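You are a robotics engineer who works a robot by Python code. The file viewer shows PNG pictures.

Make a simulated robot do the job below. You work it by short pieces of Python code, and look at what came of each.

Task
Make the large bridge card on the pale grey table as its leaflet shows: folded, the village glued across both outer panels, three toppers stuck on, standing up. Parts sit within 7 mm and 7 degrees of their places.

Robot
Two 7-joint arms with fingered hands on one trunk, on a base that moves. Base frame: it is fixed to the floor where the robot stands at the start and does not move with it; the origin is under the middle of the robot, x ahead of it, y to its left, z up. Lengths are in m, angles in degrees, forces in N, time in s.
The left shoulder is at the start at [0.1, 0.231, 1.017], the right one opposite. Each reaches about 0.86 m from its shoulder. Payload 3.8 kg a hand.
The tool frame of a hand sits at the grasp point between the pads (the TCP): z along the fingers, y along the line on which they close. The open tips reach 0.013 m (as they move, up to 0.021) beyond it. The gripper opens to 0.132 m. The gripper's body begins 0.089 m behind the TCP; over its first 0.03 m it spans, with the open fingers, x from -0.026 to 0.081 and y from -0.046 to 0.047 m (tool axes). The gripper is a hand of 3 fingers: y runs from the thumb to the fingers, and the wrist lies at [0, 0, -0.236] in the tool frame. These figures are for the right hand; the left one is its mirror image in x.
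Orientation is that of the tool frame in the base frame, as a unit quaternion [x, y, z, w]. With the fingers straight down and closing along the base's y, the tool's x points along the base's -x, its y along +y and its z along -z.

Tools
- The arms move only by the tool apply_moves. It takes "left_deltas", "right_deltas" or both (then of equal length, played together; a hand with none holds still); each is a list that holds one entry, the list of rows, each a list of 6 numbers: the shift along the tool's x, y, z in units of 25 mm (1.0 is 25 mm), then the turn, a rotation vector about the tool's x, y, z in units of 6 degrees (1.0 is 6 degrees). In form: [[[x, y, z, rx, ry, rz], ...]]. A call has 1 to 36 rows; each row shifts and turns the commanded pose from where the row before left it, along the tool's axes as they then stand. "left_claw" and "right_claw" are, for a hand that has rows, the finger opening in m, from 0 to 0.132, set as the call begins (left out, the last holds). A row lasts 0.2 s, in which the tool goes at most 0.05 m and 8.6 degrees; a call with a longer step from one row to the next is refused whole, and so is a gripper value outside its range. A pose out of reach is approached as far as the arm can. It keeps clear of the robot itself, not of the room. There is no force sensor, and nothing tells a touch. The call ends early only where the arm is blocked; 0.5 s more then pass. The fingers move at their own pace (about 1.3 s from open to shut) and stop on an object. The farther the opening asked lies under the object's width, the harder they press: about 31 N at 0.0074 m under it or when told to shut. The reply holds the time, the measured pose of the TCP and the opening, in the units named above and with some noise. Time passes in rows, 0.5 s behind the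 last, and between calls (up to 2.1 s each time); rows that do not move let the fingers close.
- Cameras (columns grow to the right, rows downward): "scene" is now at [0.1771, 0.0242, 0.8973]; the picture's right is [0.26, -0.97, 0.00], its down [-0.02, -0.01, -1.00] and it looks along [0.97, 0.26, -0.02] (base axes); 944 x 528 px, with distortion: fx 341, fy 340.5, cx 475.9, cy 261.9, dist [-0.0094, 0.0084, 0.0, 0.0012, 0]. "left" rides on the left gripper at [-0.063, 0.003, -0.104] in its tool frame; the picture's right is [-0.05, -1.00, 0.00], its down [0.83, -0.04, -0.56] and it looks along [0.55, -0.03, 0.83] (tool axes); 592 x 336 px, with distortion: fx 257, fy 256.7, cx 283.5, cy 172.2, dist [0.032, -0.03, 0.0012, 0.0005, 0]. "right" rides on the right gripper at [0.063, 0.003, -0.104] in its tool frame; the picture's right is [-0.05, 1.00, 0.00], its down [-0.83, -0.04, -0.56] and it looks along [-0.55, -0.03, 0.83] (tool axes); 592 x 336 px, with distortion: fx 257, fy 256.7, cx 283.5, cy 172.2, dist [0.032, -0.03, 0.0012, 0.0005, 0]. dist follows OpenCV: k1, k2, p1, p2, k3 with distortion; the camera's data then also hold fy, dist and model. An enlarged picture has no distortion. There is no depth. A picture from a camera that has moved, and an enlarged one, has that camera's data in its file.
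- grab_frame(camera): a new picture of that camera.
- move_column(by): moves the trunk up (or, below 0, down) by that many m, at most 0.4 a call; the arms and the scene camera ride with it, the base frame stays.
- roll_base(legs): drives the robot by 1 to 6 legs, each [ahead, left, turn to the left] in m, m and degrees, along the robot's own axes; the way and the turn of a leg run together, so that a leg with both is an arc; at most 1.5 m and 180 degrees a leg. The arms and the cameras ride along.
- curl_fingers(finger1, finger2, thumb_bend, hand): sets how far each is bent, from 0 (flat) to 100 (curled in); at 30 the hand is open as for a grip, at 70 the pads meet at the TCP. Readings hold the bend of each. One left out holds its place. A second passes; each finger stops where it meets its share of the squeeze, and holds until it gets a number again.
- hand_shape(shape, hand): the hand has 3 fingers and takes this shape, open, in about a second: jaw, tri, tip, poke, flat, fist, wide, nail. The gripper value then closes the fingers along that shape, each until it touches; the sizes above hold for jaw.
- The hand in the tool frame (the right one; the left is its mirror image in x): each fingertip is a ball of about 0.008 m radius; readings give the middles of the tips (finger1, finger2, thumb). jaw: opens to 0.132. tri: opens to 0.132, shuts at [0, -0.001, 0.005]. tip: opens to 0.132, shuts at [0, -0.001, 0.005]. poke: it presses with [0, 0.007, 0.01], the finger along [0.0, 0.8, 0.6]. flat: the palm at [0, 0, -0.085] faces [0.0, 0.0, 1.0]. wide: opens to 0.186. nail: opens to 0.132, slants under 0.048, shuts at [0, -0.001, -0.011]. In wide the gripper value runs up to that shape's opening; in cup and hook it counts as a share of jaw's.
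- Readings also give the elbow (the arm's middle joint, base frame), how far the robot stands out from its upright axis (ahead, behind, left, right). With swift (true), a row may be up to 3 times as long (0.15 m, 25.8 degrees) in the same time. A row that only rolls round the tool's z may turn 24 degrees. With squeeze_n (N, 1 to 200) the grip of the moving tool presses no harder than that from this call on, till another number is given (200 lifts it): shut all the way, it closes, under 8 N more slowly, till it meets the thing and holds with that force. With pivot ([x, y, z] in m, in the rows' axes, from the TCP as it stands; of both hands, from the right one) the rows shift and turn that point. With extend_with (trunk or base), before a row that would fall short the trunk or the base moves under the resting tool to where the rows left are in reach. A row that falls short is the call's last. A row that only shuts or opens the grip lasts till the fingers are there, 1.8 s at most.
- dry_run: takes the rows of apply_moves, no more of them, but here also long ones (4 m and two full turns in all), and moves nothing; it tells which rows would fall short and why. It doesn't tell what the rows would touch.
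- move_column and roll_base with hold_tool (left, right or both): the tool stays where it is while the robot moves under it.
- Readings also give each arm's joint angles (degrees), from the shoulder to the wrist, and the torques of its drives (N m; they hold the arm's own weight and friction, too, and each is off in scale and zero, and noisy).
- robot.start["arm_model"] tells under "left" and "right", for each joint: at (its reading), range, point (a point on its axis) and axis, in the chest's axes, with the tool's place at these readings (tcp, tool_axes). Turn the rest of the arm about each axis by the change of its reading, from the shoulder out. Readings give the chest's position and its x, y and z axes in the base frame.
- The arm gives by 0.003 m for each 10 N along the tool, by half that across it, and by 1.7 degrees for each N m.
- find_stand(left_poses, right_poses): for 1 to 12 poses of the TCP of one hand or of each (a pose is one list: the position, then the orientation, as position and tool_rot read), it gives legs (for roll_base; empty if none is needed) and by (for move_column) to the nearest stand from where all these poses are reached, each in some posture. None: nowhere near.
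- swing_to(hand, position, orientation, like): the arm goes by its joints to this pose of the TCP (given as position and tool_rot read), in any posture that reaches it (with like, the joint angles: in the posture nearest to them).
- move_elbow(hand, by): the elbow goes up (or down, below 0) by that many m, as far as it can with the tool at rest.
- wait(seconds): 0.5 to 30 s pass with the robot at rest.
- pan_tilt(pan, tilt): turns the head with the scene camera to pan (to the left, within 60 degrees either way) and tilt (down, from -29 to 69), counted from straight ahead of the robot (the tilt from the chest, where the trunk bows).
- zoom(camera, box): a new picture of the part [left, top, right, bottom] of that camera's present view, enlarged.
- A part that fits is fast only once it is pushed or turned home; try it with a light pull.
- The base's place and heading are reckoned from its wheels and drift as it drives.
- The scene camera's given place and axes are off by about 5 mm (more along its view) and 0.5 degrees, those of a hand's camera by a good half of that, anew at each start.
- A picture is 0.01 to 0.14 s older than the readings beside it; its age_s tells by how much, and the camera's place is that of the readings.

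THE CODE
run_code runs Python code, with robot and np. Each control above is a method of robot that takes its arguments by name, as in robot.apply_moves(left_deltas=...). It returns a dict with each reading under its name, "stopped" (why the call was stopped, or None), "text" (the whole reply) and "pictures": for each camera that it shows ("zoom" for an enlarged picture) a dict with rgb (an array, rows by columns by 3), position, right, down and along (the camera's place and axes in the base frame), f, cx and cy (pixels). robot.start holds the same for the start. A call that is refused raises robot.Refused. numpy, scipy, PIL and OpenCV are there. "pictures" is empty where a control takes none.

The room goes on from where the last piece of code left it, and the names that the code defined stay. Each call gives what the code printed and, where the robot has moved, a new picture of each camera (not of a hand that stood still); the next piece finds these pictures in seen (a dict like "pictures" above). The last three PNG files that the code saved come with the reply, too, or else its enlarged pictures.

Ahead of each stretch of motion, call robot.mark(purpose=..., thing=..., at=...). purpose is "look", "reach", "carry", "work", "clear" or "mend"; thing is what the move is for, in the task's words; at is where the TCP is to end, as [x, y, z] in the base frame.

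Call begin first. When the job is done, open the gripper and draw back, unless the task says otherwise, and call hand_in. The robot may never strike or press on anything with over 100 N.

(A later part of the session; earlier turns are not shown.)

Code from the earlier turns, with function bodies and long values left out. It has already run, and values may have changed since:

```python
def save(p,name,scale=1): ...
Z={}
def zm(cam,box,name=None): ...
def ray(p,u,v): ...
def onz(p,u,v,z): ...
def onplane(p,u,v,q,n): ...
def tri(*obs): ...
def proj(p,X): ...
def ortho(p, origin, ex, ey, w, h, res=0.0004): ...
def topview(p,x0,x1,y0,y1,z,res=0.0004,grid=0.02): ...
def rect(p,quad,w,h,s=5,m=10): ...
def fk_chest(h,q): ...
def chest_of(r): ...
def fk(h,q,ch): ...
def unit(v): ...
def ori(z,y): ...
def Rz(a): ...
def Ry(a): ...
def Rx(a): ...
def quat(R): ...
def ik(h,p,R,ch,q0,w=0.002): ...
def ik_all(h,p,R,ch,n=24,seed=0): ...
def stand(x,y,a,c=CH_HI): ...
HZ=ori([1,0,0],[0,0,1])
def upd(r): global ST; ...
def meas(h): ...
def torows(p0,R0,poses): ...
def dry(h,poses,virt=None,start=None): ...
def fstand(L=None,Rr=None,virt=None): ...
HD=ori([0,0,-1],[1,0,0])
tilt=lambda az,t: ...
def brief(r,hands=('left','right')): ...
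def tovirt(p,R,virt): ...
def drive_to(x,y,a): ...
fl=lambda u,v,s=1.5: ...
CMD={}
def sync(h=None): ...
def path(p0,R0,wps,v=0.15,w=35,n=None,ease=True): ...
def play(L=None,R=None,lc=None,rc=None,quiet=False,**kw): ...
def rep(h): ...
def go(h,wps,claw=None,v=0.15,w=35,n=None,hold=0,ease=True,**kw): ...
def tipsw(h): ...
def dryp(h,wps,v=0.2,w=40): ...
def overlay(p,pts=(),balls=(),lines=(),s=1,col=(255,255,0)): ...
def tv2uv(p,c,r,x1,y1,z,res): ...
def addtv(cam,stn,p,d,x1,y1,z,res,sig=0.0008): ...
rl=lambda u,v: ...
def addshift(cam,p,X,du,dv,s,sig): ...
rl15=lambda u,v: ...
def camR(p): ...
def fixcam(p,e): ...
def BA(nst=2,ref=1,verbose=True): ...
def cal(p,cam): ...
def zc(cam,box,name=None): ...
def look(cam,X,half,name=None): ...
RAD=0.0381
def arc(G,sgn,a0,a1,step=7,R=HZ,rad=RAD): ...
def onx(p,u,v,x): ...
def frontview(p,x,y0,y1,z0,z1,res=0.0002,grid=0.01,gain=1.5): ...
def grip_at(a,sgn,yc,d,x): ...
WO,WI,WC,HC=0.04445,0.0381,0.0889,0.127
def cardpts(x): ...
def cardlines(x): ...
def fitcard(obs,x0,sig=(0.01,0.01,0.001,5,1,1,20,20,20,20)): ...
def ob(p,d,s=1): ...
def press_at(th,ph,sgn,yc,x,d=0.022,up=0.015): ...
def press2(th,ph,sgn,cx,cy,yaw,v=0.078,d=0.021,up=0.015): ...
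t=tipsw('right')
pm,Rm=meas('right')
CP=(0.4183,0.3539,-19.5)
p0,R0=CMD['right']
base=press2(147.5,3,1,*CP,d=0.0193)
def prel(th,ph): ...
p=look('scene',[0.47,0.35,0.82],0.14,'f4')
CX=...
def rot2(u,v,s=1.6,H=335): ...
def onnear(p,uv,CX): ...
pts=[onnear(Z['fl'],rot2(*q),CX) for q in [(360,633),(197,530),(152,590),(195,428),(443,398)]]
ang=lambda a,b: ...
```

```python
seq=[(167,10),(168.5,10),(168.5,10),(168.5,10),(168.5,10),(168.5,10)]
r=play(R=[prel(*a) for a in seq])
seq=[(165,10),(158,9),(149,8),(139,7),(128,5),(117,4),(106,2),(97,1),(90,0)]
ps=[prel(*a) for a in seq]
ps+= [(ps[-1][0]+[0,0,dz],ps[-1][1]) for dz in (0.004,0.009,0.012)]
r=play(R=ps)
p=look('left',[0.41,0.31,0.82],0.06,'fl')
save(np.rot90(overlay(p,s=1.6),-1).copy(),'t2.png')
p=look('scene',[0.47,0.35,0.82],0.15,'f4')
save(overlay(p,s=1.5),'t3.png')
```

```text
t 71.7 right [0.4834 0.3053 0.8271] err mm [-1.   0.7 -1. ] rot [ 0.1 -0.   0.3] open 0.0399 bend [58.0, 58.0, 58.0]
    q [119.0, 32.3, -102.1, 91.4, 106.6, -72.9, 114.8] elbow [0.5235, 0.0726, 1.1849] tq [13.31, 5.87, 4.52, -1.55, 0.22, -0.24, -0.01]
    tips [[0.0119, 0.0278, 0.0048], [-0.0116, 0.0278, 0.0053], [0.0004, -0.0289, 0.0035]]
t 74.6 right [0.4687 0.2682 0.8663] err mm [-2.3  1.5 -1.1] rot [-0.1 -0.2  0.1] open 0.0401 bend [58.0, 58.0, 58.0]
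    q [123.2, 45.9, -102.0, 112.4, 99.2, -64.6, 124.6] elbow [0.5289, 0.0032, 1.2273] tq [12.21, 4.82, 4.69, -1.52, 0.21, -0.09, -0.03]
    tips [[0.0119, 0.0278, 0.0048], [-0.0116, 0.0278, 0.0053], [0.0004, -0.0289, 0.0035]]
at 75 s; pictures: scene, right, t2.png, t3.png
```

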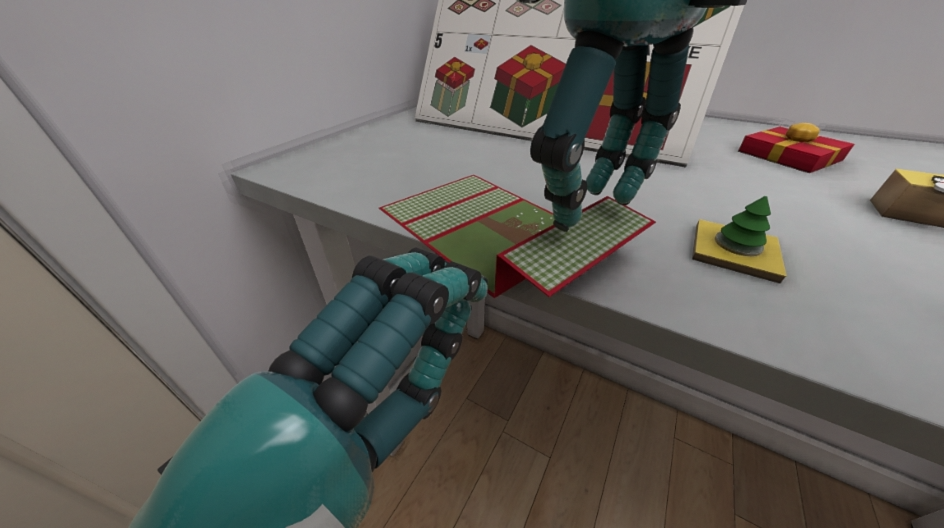

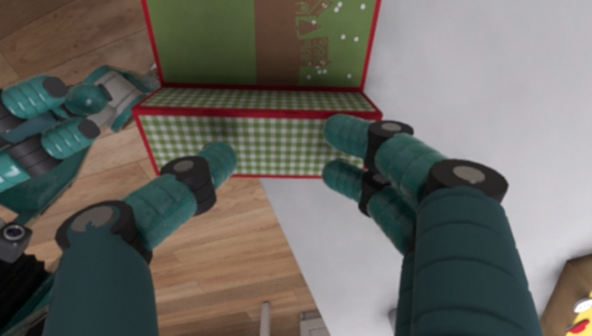

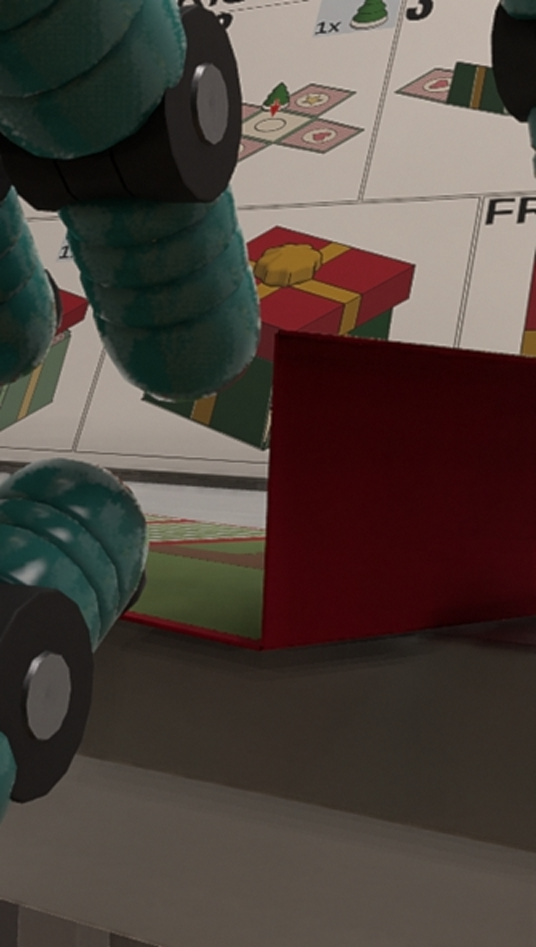

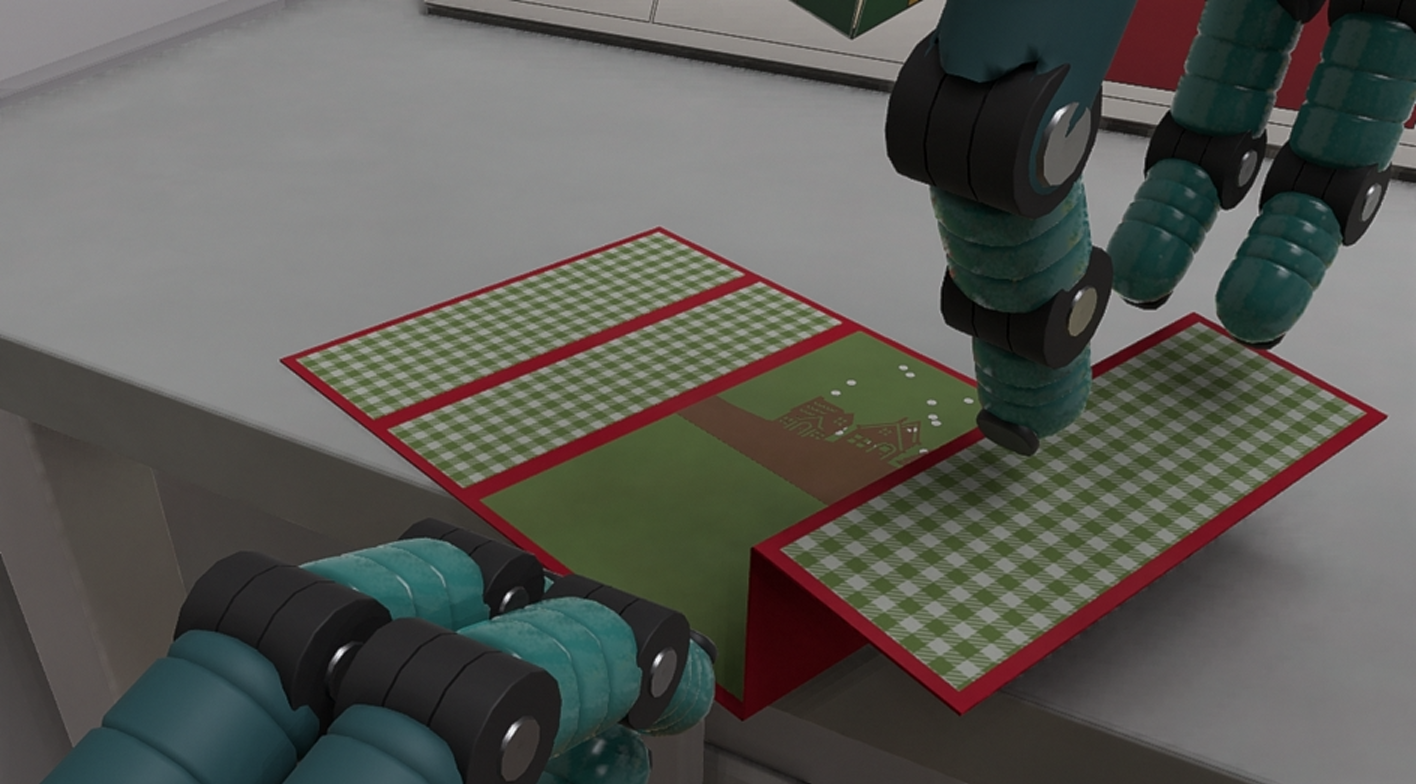

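```python
CX=fitcard(ob(Z['f4'],dict(n0=(279,361),f0=(659,227),f1=(751,273),f2=(852,321),n1=(380,429),n2=(469,497),f5=(1388,416),f4=(1194,313),n5=(963,714),n4=(752,549),n3=(743,719)),1.5)+[(Z['fl'],'n3',*rot2(262,648)),(Z['fl'],'n4',*rot2(277,332))],[0.418,0.352,0.8003,-19,0,0,0,0,90,90],sig=(0.02,0.02,0.002,15,0.3,0.3,0.5,0.5,20,20))
for k,v in cardpts(CX).items(): print(k,v)
```

```text
card [  0.419    0.3498   0.7994 -18.8885  -0.2534   0.2374  -0.3707   0.3329  88.0585  94.4543] res mm [0.1 0.7 2.2 1.6 2.1 1.5 0.5 0.8 0.3 0.7 1.  0.3 1.2]
n0 [0.4601 0.4699 0.7991]
f0 [0.5803 0.4288 0.7996]
n1 [0.4457 0.4279 0.7994]
f1 [0.5659 0.3867 0.8   ]
n2 [0.4334 0.3918 0.7995]
f2 [0.5535 0.3507 0.8001]
n3 [0.4046 0.3077 0.7992]
f3 [0.5248 0.2666 0.7997]
n4 [0.404  0.3064 0.8372]
f4 [0.5241 0.2653 0.8378]
n5 [0.3897 0.2646 0.8321]
f5 [0.5099 0.2235 0.8327]
at 75 s; pictures: none, as the robot has not moved
```

```python
robot.mark(purpose='carry',thing='large bridge card, square to the table edge',at=[0.48,0.339,0.813])
CMD['right']=(CMD['right'][0]+np.array([-0.0012,0.0008,-0.0008]),CMD['right'][1])
hp=np.array([0.419,0.3498,0])+Rz(-18.9)@np.array([0.078,-0.011,0]);RH=Rz(-18.9)@HD
r=go('right',[(hp+[-0.002,-0.005,0.86],RH),(hp+[0,0,0.835],RH),(hp+[0,0,0.812],RH)],v=0.06)
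robot.mark(purpose='reach',thing='large bridge card, left outer panel',at=[0.4055,0.459,0.80])
Rp=path(*CMD['right'],[(np.array([0.4795,0.339,0.812]),HD)],v=0.03,w=12)
Lp=path(*CMD['left'],[([0.366,0.39,0.81],HZ),([0.376,0.459,0.799],HZ)],v=0.09)
r=play(L=Lp,R=Rp,lc=0.024)
p=look('scene',[0.46,0.37,0.82],0.16,'f4')
save(overlay(p,s=1.5),'t3.png')
```

```text
t 77.1 right [0.4895 0.3152 0.8146] err mm [0.3 1.1 2.6] rot [0.2 0.1 0.3] open 0.0403 bend [58.0, 58.0, 58.0]
    q [117.7, 36.2, -103.2, 98.1, 98.0, -62.3, 123.7] elbow [0.5313, 0.0503, 1.1821] tq [11.25, 4.03, 3.32, -1.33, -0.05, 0.44, 0.0]
    tips [[0.0119, 0.0278, 0.0048], [-0.0116, 0.0278, 0.0053], [0.0004, -0.0289, 0.0035]]
t 79.8 left [0.3756 0.458  0.8007] err mm [-0.4 -1.   1.7] rot [ 0.1  0.  -0.1] open 0.0262 bend [63.0, 63.0, 62.0]
    q [-2.7, 42.3, -30.4, 123.9, -93.7, -23.1, 115.3] elbow [-0.1302, 0.5525, 0.8791] tq [-0.22, 3.91, 1.64, 5.77, -0.26, -0.47, 0.06]
    tips [[-0.0117, 0.0205, 0.0052], [0.0122, 0.02, 0.0053], [-0.0002, -0.0208, 0.0036]]
t 79.8 right [0.4803 0.3394 0.815 ] err mm [0.8 0.4 3. ] rot [ 0.2 -0.4 -0.3] open 0.0412 bend [58.0, 58.0, 58.0]
    q [118.1, 32.3, -101.8, 94.9, 98.4, -63.6, 106.4] elbow [0.5233, 0.0716, 1.1773] tq [10.81, 2.43, 3.18, -0.26, 0.46, 0.92, 0.0]
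    tips [[0.0119, 0.0278, 0.0048], [-0.0116, 0.0278, 0.0053], [-0.0003, -0.0283, 0.0038]]
at 80 s; pictures: scene, right, left, t3.png
```

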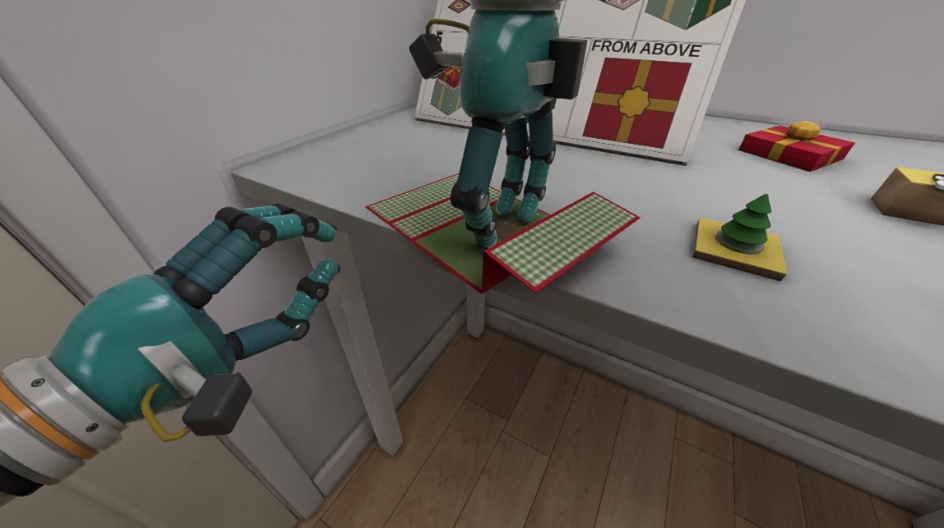

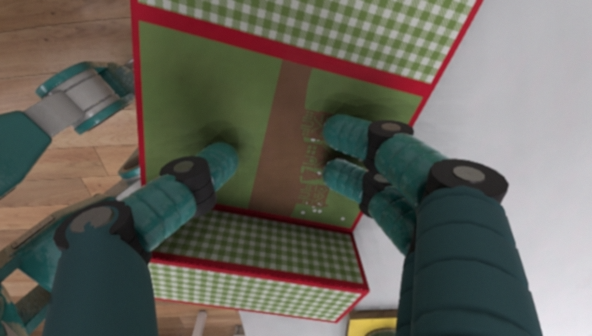

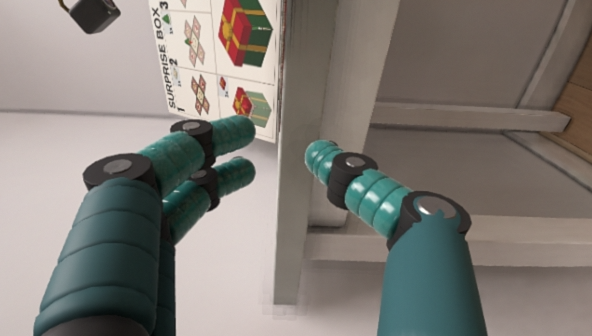

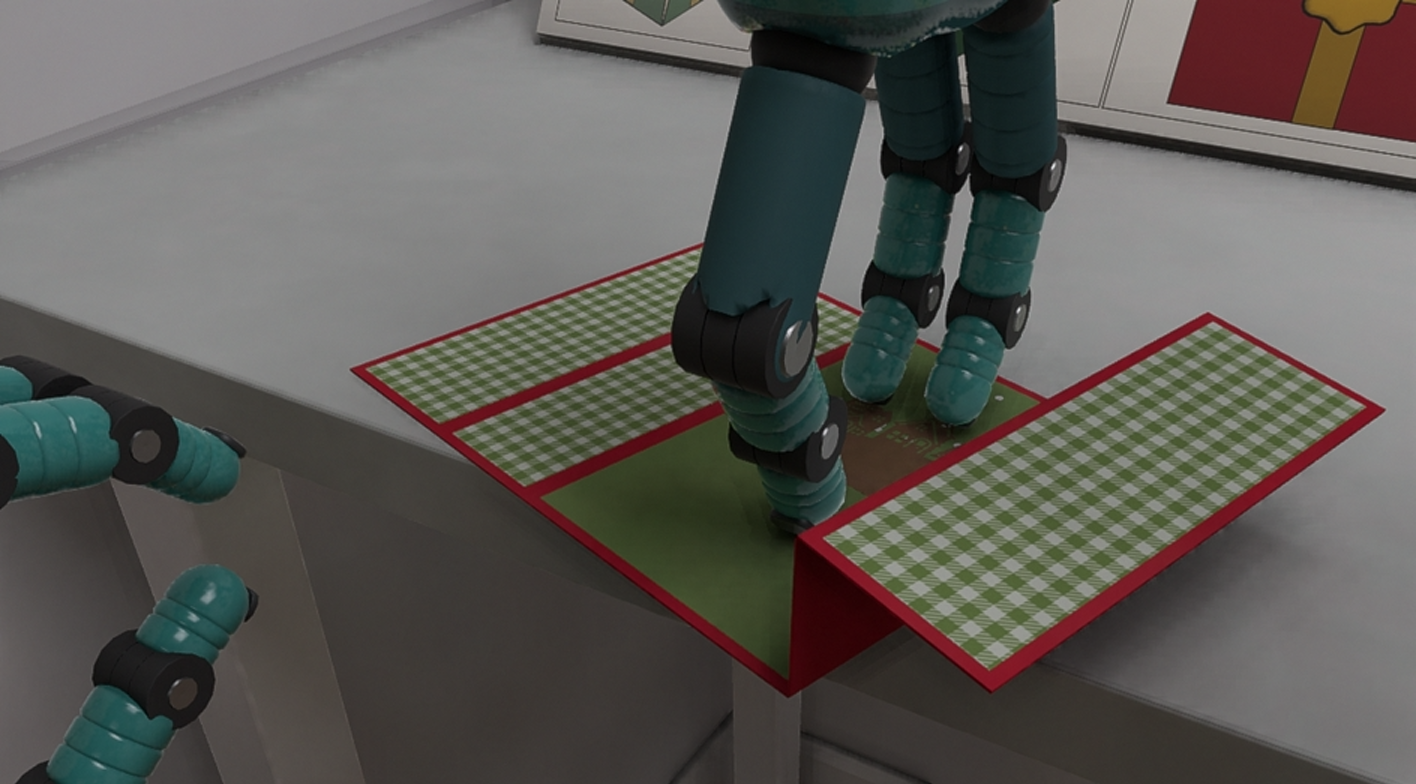

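```python
CX=fitcard(ob(Z['f4'],dict(n0=(350,370),n1=(443,433),n2=(531,496),f5=(1386,410),f4=(1208,313),n5=(992,692),n4=(797,535),n3=(789,696)),1.5),[0.412,0.36,0.8003,-16,0,0,0,0,88,94],sig=(0.02,0.02,0.002,15,0.3,0.3,0.5,0.5,5,5))
for k,v in cardpts(CX).items(): print(k,v)
t=tipsw('right');print((t-CX[:3])@Rz(CX[3]))
Rc=Rz(CX[3]);g=CX[:3]+Rc@[0.003,WC/2+WI+0.0265,0];print('pinch now',g,'com',CX[:3]+Rc@[0.0635,0.01,0])
```

```text
card [  0.4137   0.3574   0.8002 -17.5595  -0.0444   0.2188  -0.2516   0.144   89.0565  96.7571] res mm [1.  0.6 0.9 0.1 0.2 0.1 0.1 0.4]
n0 [0.452  0.4785 0.8002]
f0 [0.5731 0.4402 0.8003]
n1 [0.4386 0.4361 0.8004]
f1 [0.5596 0.3978 0.8005]
n2 [0.4271 0.3998 0.8004]
f2 [0.5482 0.3615 0.8005]
n3 [0.4003 0.315  0.8   ]
f3 [0.5213 0.2767 0.8001]
n4 [0.4    0.3143 0.8381]
f4 [0.5211 0.276  0.8382]
n5 [0.3867 0.2723 0.832 ]
f5 [0.5078 0.234  0.8321]
[[ 0.092   0.0226  0.0102]
 [ 0.099   0.0001  0.0096]
 [ 0.0421 -0.0057  0.0108]]
pinch now [0.4494 0.4605 0.8002] com [0.4772 0.3478 0.8002]
at 80 s; pictures: none, as the robot has not moved
```

```python
robot.mark(purpose='mend',thing='large bridge card, left panel over the edge',at=[0.443,0.334,0.813])
Rp=path(*CMD['right'],[(np.array([0.4435,0.334,0.812]),HD)],v=0.04)
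r=play(R=Rp)
p=look('scene',[0.44,0.37,0.82],0.16,'f4')
save(overlay(p,s=1.5),'t3.png')
```

```text
t 81.5 right [0.4453 0.3351 0.8145] err mm [1.8 1.1 2.5] rot [ 0.1 -0.1  0.2] open 0.0391 bend [58.0, 59.0, 58.0]
    q [119.4, 31.2, -102.5, 100.4, 97.0, -62.1, 112.8] elbow [0.5218, 0.0812, 1.1838] tq [9.74, 3.27, 2.63, -0.11, 0.67, 0.24, 0.0]
    tips [[0.0119, 0.0278, 0.0048], [-0.0118, 0.0268, 0.0054], [-0.0002, -0.029, 0.0036]]
at 82 s; pictures: scene, right, t3.png
```

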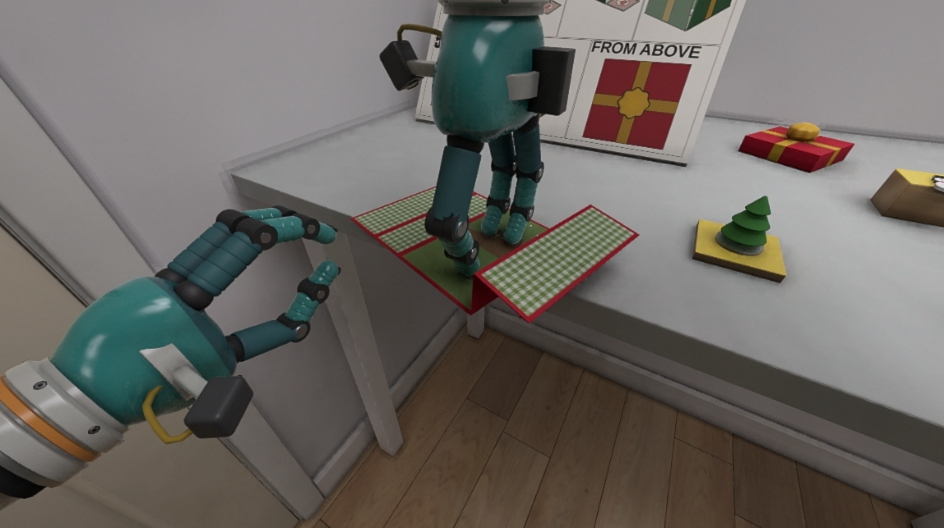

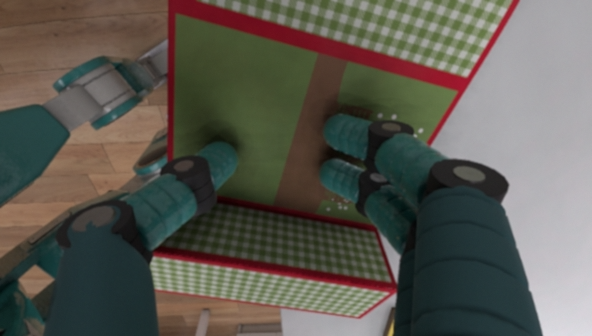

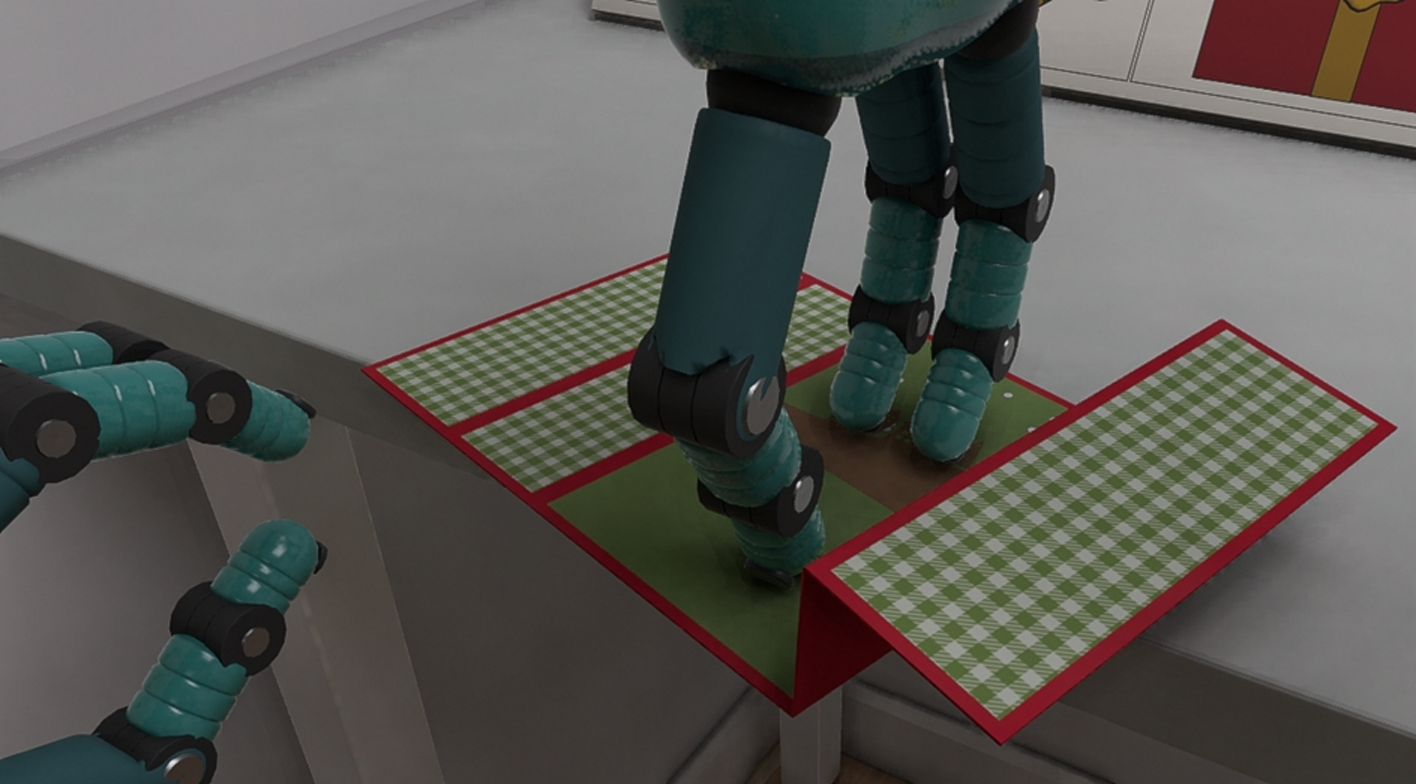

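```python
CX=fitcard(ob(Z['f4'],dict(n0=(361,371),n1=(451,436),n2=(538,502),f5=(1397,427),f4=(1222,319),n5=(1001,744),n4=(806,568),n3=(793,717)),1.5),[0.39,0.355,0.8003,-18,0,0,0,0,88,94],sig=(0.02,0.02,0.002,15,0.3,0.3,0.5,0.5,5,5))
for k,v in cardpts(CX).items(): print(k,v)
Rc=Rz(CX[3]);GL=np.array([0.004,0.062,0]);g=CX[:3]+Rc@GL;print('pinch',g,'com',CX[:3]+Rc@[0.0635,0.01,0])
```

```text
card [  0.393    0.3546   0.7999 -16.8525  -0.18     0.3372  -0.3687   0.2733  86.1699  96.1748] res mm [0.9 0.5 1.1 0.2 0.2 0.2 0.2 0.6]
n0 [0.4298 0.4762 0.7999]
f0 [0.5513 0.4394 0.8003]
n1 [0.4169 0.4337 0.8002]
f1 [0.5385 0.3968 0.8006]
n2 [0.4059 0.3972 0.8002]
f2 [0.5274 0.3604 0.8006]
n3 [0.3801 0.3121 0.7997]
f3 [0.5016 0.2753 0.8001]
n4 [0.3792 0.3095 0.8377]
f4 [0.5007 0.2727 0.8381]
n5 [0.3665 0.2676 0.8297]
f5 [0.4881 0.2308 0.8301]
pinch [0.4148 0.4128 0.7999] com [0.4567 0.3458 0.7999]
at 82 s; pictures: none, as the robot has not moved
```

```python
RL=Rz(CX[3])@HZ;GL=np.array([0.0035,0.060,0]);g=CX[:3]+Rc@GL;g[2]=0.7992
robot.mark(purpose='mend',thing='large bridge card, turn it square',at=[0.4065,0.41,0.80])
r=go('left',[(g+Rc@[-0.028,0.004,0],RL),(g+[-0.0005,0,0],RL)],v=0.05,w=20)
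r=go('left',[CMD['left']],claw=0.0,n=2,ease=False,squeeze_n=12)
Rp=path(*CMD['right'],[(np.array([0.446,0.335,0.822]),HD),(np.array([0.478,0.339,0.822]),HD)],n=10)
Lp=[CMD['left']]*3+path(*CMD['left'],[(np.array([0.406,0.410,0.7995]),HZ)],n=9)
r=play(L=Lp,R=Rp)
p=look('scene',[0.45,0.37,0.82],0.16,'f4')
save(overlay(p,s=1.5),'t3.png')
```

```text
t 84.0 left [0.413  0.4104 0.8005] err mm [-0.2 -0.7  1.3] rot [ 0.1 -0.1  0.2] open 0.0262 bend [63.0, 63.0, 62.0]
    q [11.4, 50.0, -39.5, 119.1, -104.5, -18.0, 134.2] elbow [-0.0667, 0.6081, 0.8906] tq [2.79, 5.28, 2.91, 5.55, -0.11, -0.59, 0.05]
    tips [[-0.0117, 0.0205, 0.0052], [0.0122, 0.02, 0.0053], [-0.0002, -0.0208, 0.0036]]
t 86.1 left [0.4128 0.4104 0.801 ] err mm [-0.4 -0.7  1.8] rot [ 0.1 -0.1  0.2] open 0.0 bend [71.0, 71.0, 71.0]
    q [11.3, 50.0, -39.4, 119.2, -104.4, -18.0, 134.2] elbow [-0.0679, 0.6055, 0.8829] tq [1.71, 6.1, 2.01, 4.39, -0.17, -0.43, 0.14]
    tips [[-0.0119, 0.0067, 0.0048], [0.012, 0.006, 0.0048], [0.0001, -0.0078, 0.0026]]
t 88.8 left [0.4068 0.4104 0.8009] err mm [0.8 0.4 1.4] rot [ 0.2  0.1 -0.2] open 0.0 bend [71.0, 71.0, 71.0]
    q [-1.6, 28.1, -30.0, 122.9, -83.1, -16.2, 94.1] elbow [-0.1167, 0.4909, 0.8354] tq [-0.31, 1.86, 0.53, 5.42, -0.25, -0.15, 0.16]
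    tips [[-0.0119, 0.0067, 0.0048], [0.012, 0.006, 0.0048], [0.0001, -0.0078, 0.0026]]
t 88.8 right [0.4773 0.3402 0.8209] err mm [-0.7  1.2 -1.1] rot [0.1 0.1 0. ] open 0.0392 bend [58.0, 57.0, 58.0]
    q [118.7, 32.6, -101.2, 95.3, 99.2, -64.4, 106.0] elbow [0.5259, 0.0693, 1.1788] tq [13.69, 5.15, 4.7, -1.24, 0.09, 0.05, -0.01]
    tips [[0.0113, 0.028, 0.0063], [-0.0115, 0.0278, 0.0067], [0.0006, -0.0288, 0.004]]
at 89 s; pictures: scene, right, left, t3.png
```

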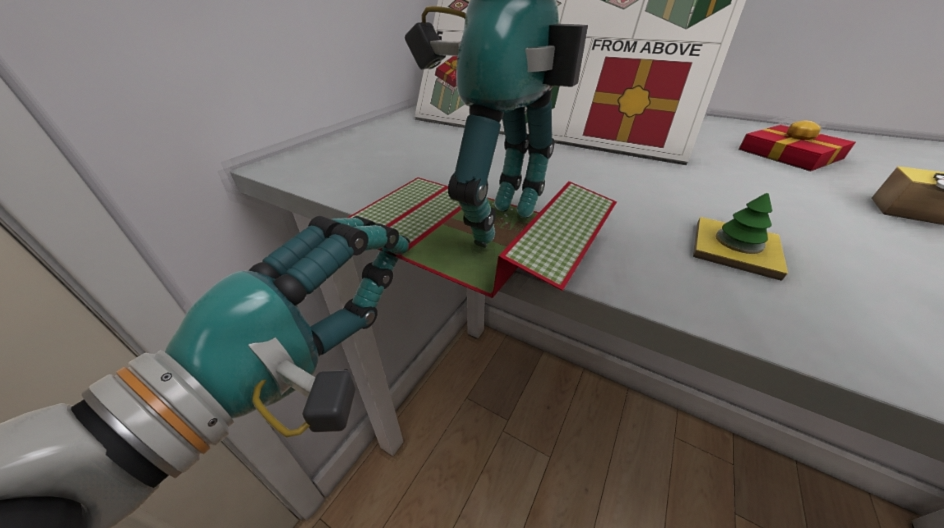

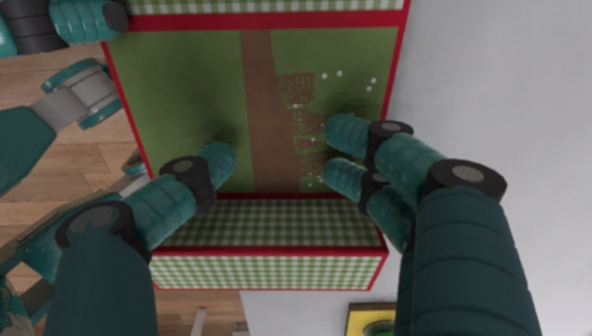

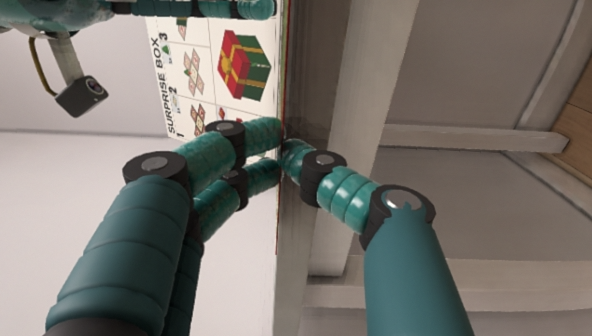

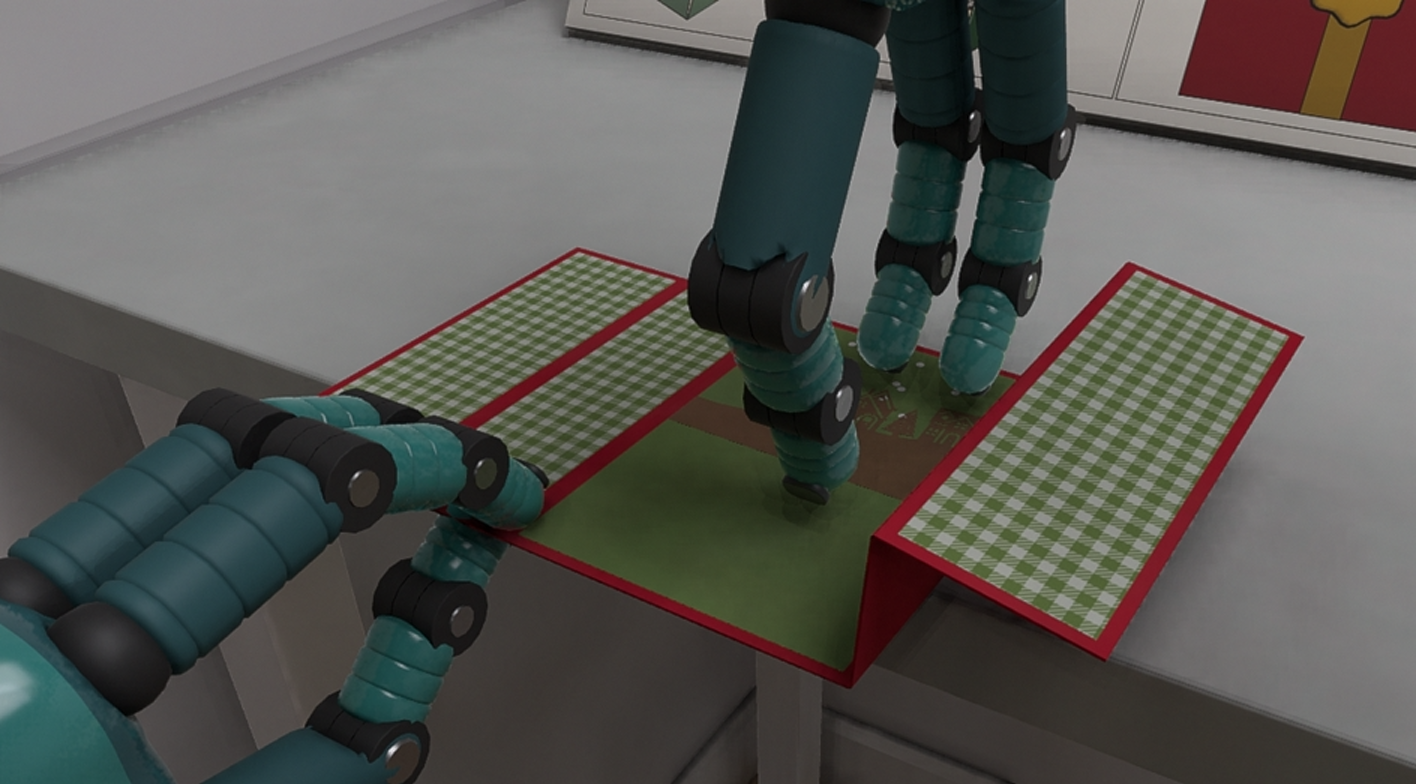

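```python
CX=fitcard(ob(Z['f4'],dict(f0=(577,247),f1=(687,281),f5=(1303,337),f4=(1130,262),n5=(1106,660),n4=(874,537),n3=(851,688)),1.5),[0.403,0.35,0.8003,0,0,0,0,0,88,94],sig=(0.02,0.02,0.002,15,0.3,0.3,0.5,0.5,5,5))
for k,v in cardpts(CX).items(): print(k,v)
Rc=Rz(CX[3])
def gripL(a,d=0.0275,v=0.003,ph=0):
    p=np.array([v,WC/2+RAD*np.cos(np.radians(a))+d,0]);p=CX[:3]+Rc@p;p[2]=0.8003+RAD*np.sin(np.radians(a))-0.0012
    return p+[-0.0005,0,0]
print(gripL(0))
robot.mark(purpose='reach',thing='large bridge card, left outer panel',at=[float(x) for x in gripL(0)])
r=go('right',[([0.479,0.338,0.8112],HD)],v=0.03)
r=go('left',[(gripL(0),HZ)],claw=0.016,v=0.05)
p=look('scene',[0.42,0.45,0.80],0.06)
save(overlay(p,lines=cardlines(CX),balls=tipsw('left')),'t3.png')
```

```text
card [ 0.4002  0.3508  0.8007 -1.5708 -0.514   0.0365  0.1044 -0.1115 84.9665 95.2457] res mm [0.6 0.9 0.4 0.8 0.5 0.3 0.3]
n0 [0.4037 0.4777 0.801 ]
f0 [0.5306 0.4742 0.8022]
n1 [0.4024 0.4333 0.8008]
f1 [0.5294 0.4298 0.802 ]
n2 [0.4014 0.3952 0.8007]
f2 [0.5283 0.3917 0.8019]
n3 [0.399  0.3063 0.8007]
f3 [0.5259 0.3028 0.8018]
n4 [0.3985 0.303  0.8386]
f4 [0.5255 0.2995 0.8398]
n5 [0.3974 0.2593 0.8307]
f5 [0.5243 0.2558 0.8318]
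[0.4057 0.4607 0.7991]
t 90.1 right [0.4791 0.3389 0.8158] err mm [0.1 0.9 4.6] rot [0.2 0.  0. ] open 0.0405 bend [58.0, 58.0, 58.0]
    q [118.0, 32.4, -101.4, 94.9, 98.5, -64.0, 106.0] elbow [0.5235, 0.0716, 1.1771] tq [9.51, 3.16, 2.63, -1.73, -0.11, 0.3, -0.06]
    tips [[0.0121, 0.0282, 0.0048], [-0.0112, 0.0283, 0.0051], [0.0006, -0.0288, 0.004]]
t 92.0 left [0.4061 0.461  0.8003] err mm [0.4 0.3 1.2] rot [ 0.2  0.1 -0.2] open 0.0157 bend [65.0, 65.0, 65.0]
    q [-1.5, 32.9, -23.7, 121.3, -89.4, -12.8, 107.8] elbow [-0.1154, 0.513, 0.8489] tq [1.07, 3.31, 1.75, 6.13, -0.1, -0.26, 0.05]
    tips [[-0.0117, 0.0158, 0.0051], [0.0121, 0.0165, 0.0054], [0.0001, -0.0179, 0.0038]]
at 92 s; pictures: scene, right, left, t3.png
```

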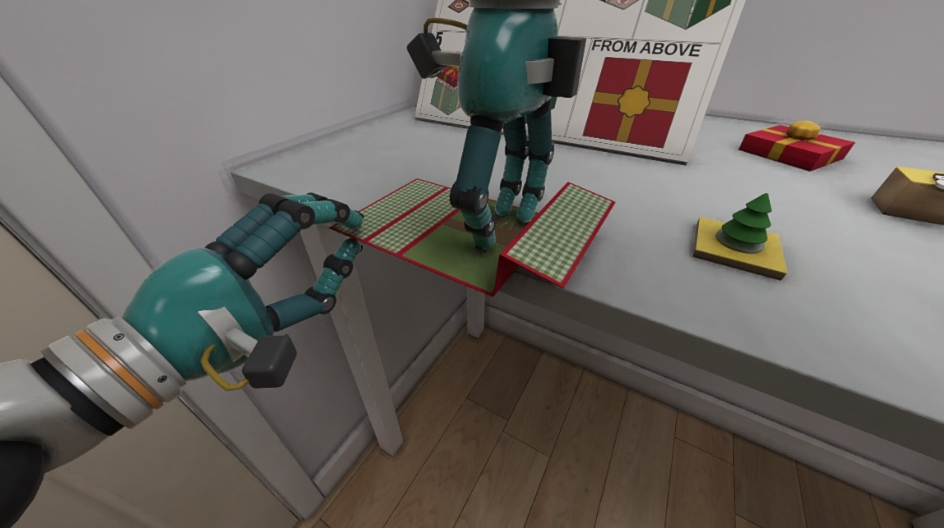

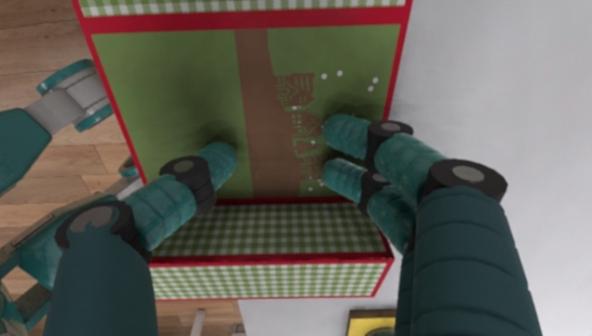

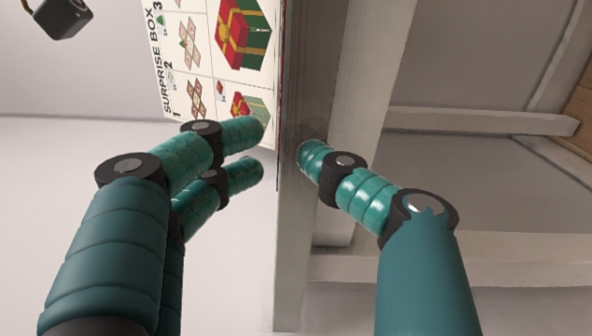

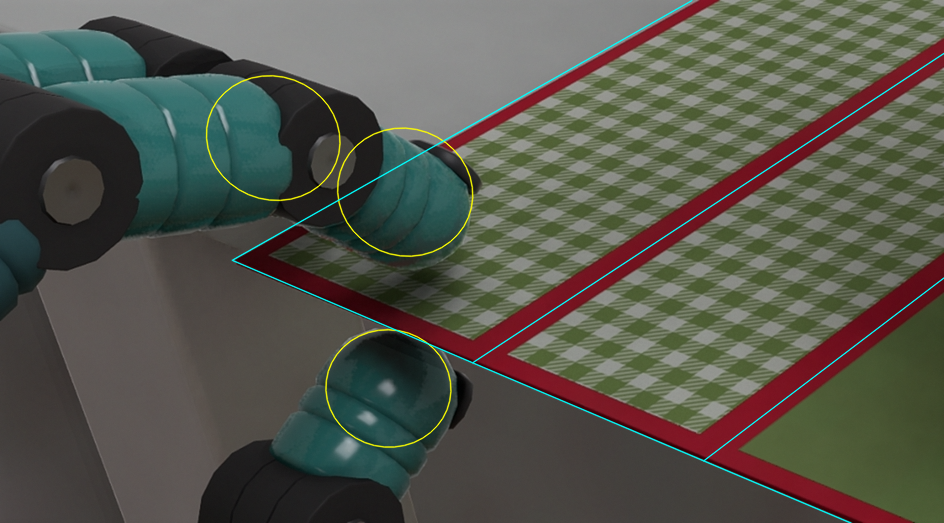

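```python
r=go('left',[CMD['left']],claw=0.0,n=2,ease=False,squeeze_n=14,quiet=True)
robot.mark(purpose='work',thing='large bridge card, left folds',at=[float(x) for x in gripL(132)])
r=play(L=[(gripL(a),HZ) for a in [2,7,14,22,31,40,49,58,67,76,85,94,103,112,120,126,130,132]])
rep('right')
b=frontview(look('left',[0.402,0.385,0.82],0.09),0.4015,0.30,0.46,0.785,0.86)
save(b,'t2.png')
p=look('scene',[0.45,0.37,0.82],0.14,'f4')
save(overlay(p,s=1.5),'t3.png')
```

```text
t 97.6 left [0.4061 0.3961 0.8288] err mm [ 2.2 -1.   1.4] rot [ 0.1  0.  -0.1] open 0.0001 bend [71.0, 71.0, 71.0]
    q [1.0, 32.2, -34.9, 128.8, -70.1, -23.6, 81.7] elbow [-0.1056, 0.515, 0.8431] tq [-0.72, 2.02, 0.58, 5.15, -0.32, 0.13, 0.14]
    tips [[-0.012, 0.0065, 0.0043], [0.0121, 0.0058, 0.0046], [0.0001, -0.0072, 0.0027]]
t 97.6 right [0.4788 0.3391 0.8159] err mm [-0.2  1.1  4.7] rot [ 0.2 -0.4  0.2] open 0.0406 bend [58.0, 58.0, 58.0]
    q [118.1, 32.3, -101.5, 95.1, 98.2, -63.9, 106.3] elbow [0.5243, 0.0706, 1.1792] tq [9.82, 4.52, 2.12, -1.1, -0.06, 0.16, -0.04]
    tips [[0.0121, 0.0282, 0.0048], [-0.0112, 0.0283, 0.0051], [0.0006, -0.0288, 0.004]]
at 98 s; pictures: scene, left, t2.png, t3.png
```

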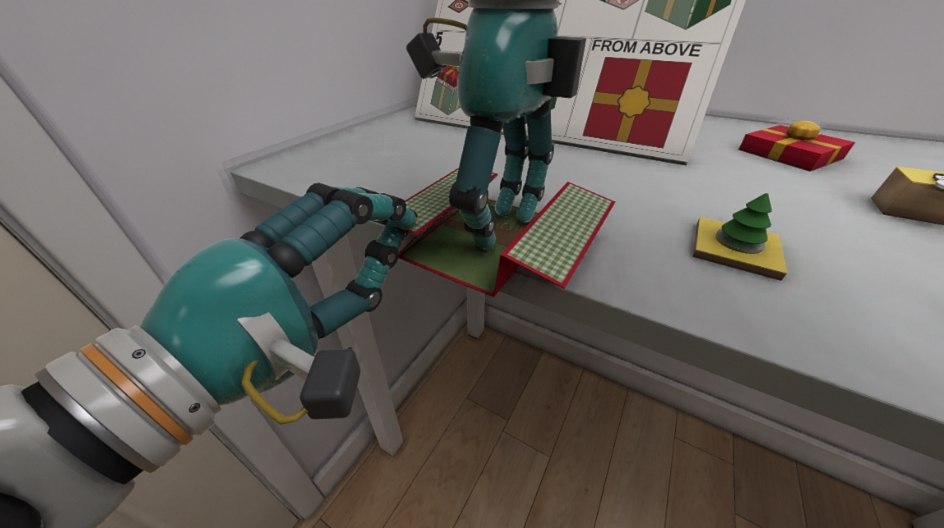

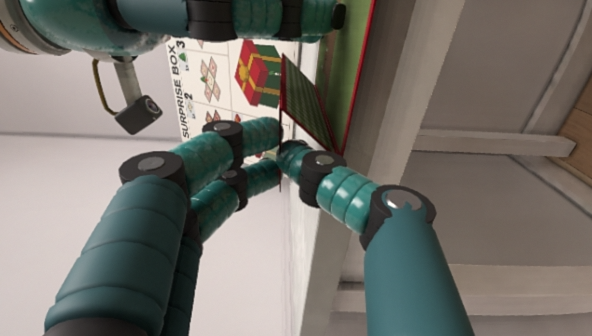

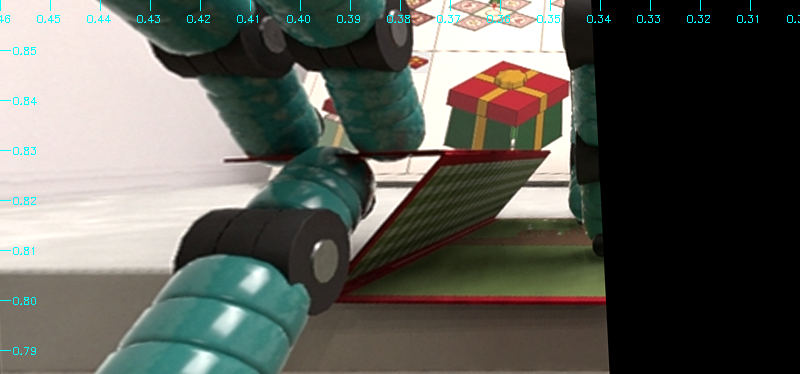

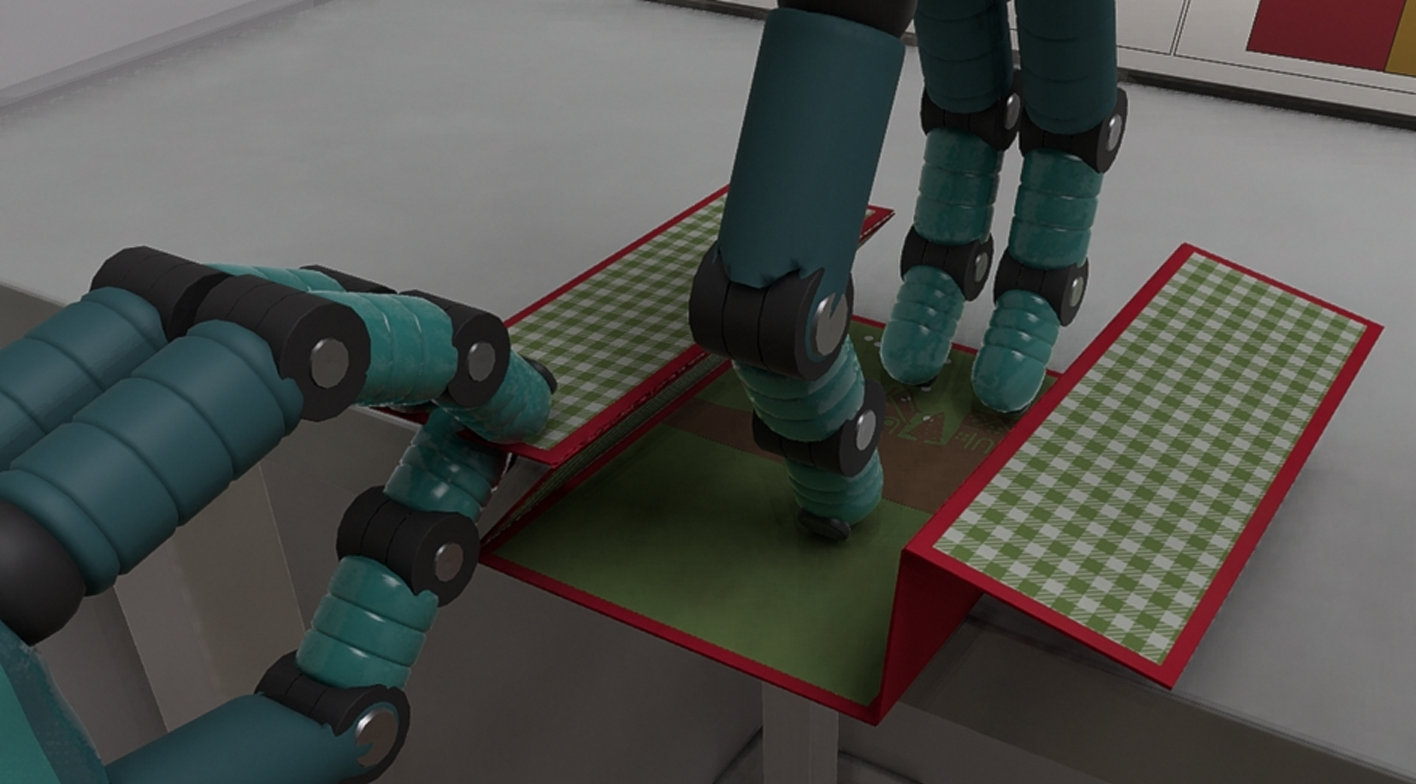

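```python
def pressL(th,ph,CP,v=0.078,d=0.021,up=0.015):
    p,R=press_at(th,ph,-1,WC/2,v,d,up)
    return Rz(CP[2])@p+[CP[0],CP[1],0],Rz(CP[2])@R
CP=(0.4002,0.3508,-1.6)
pp,RR=pressL(129,0,CP);print(pp)
r=go('right',[([0.479,0.338,0.842],HD),([0.479,0.355,0.856],HD),(pp+[0,0,0.007],RR)],v=0.07)
p=look('scene',[0.45,0.37,0.82],0.14,'f4')
save(overlay(p,s=1.5),'t3.png')
```

```text
[0.4793 0.3901 0.8449]
t 99.8 right [0.4797 0.3911 0.8513] err mm [ 0.4  1.  -0.6] rot [-0.1  0.1 -0.2] open 0.0412 bend [58.0, 58.0, 58.0]
    q [120.9, 25.5, -97.8, 83.4, 104.5, -69.4, 103.0] elbow [0.508, 0.1109, 1.1862] tq [13.34, 6.28, 4.64, -1.54, -0.02, 0.15, 0.0]
    tips [[0.0121, 0.0282, 0.0048], [-0.0112, 0.0283, 0.0051], [0.0006, -0.0288, 0.004]]
at 100 s; pictures: scene, right, t3.png
```

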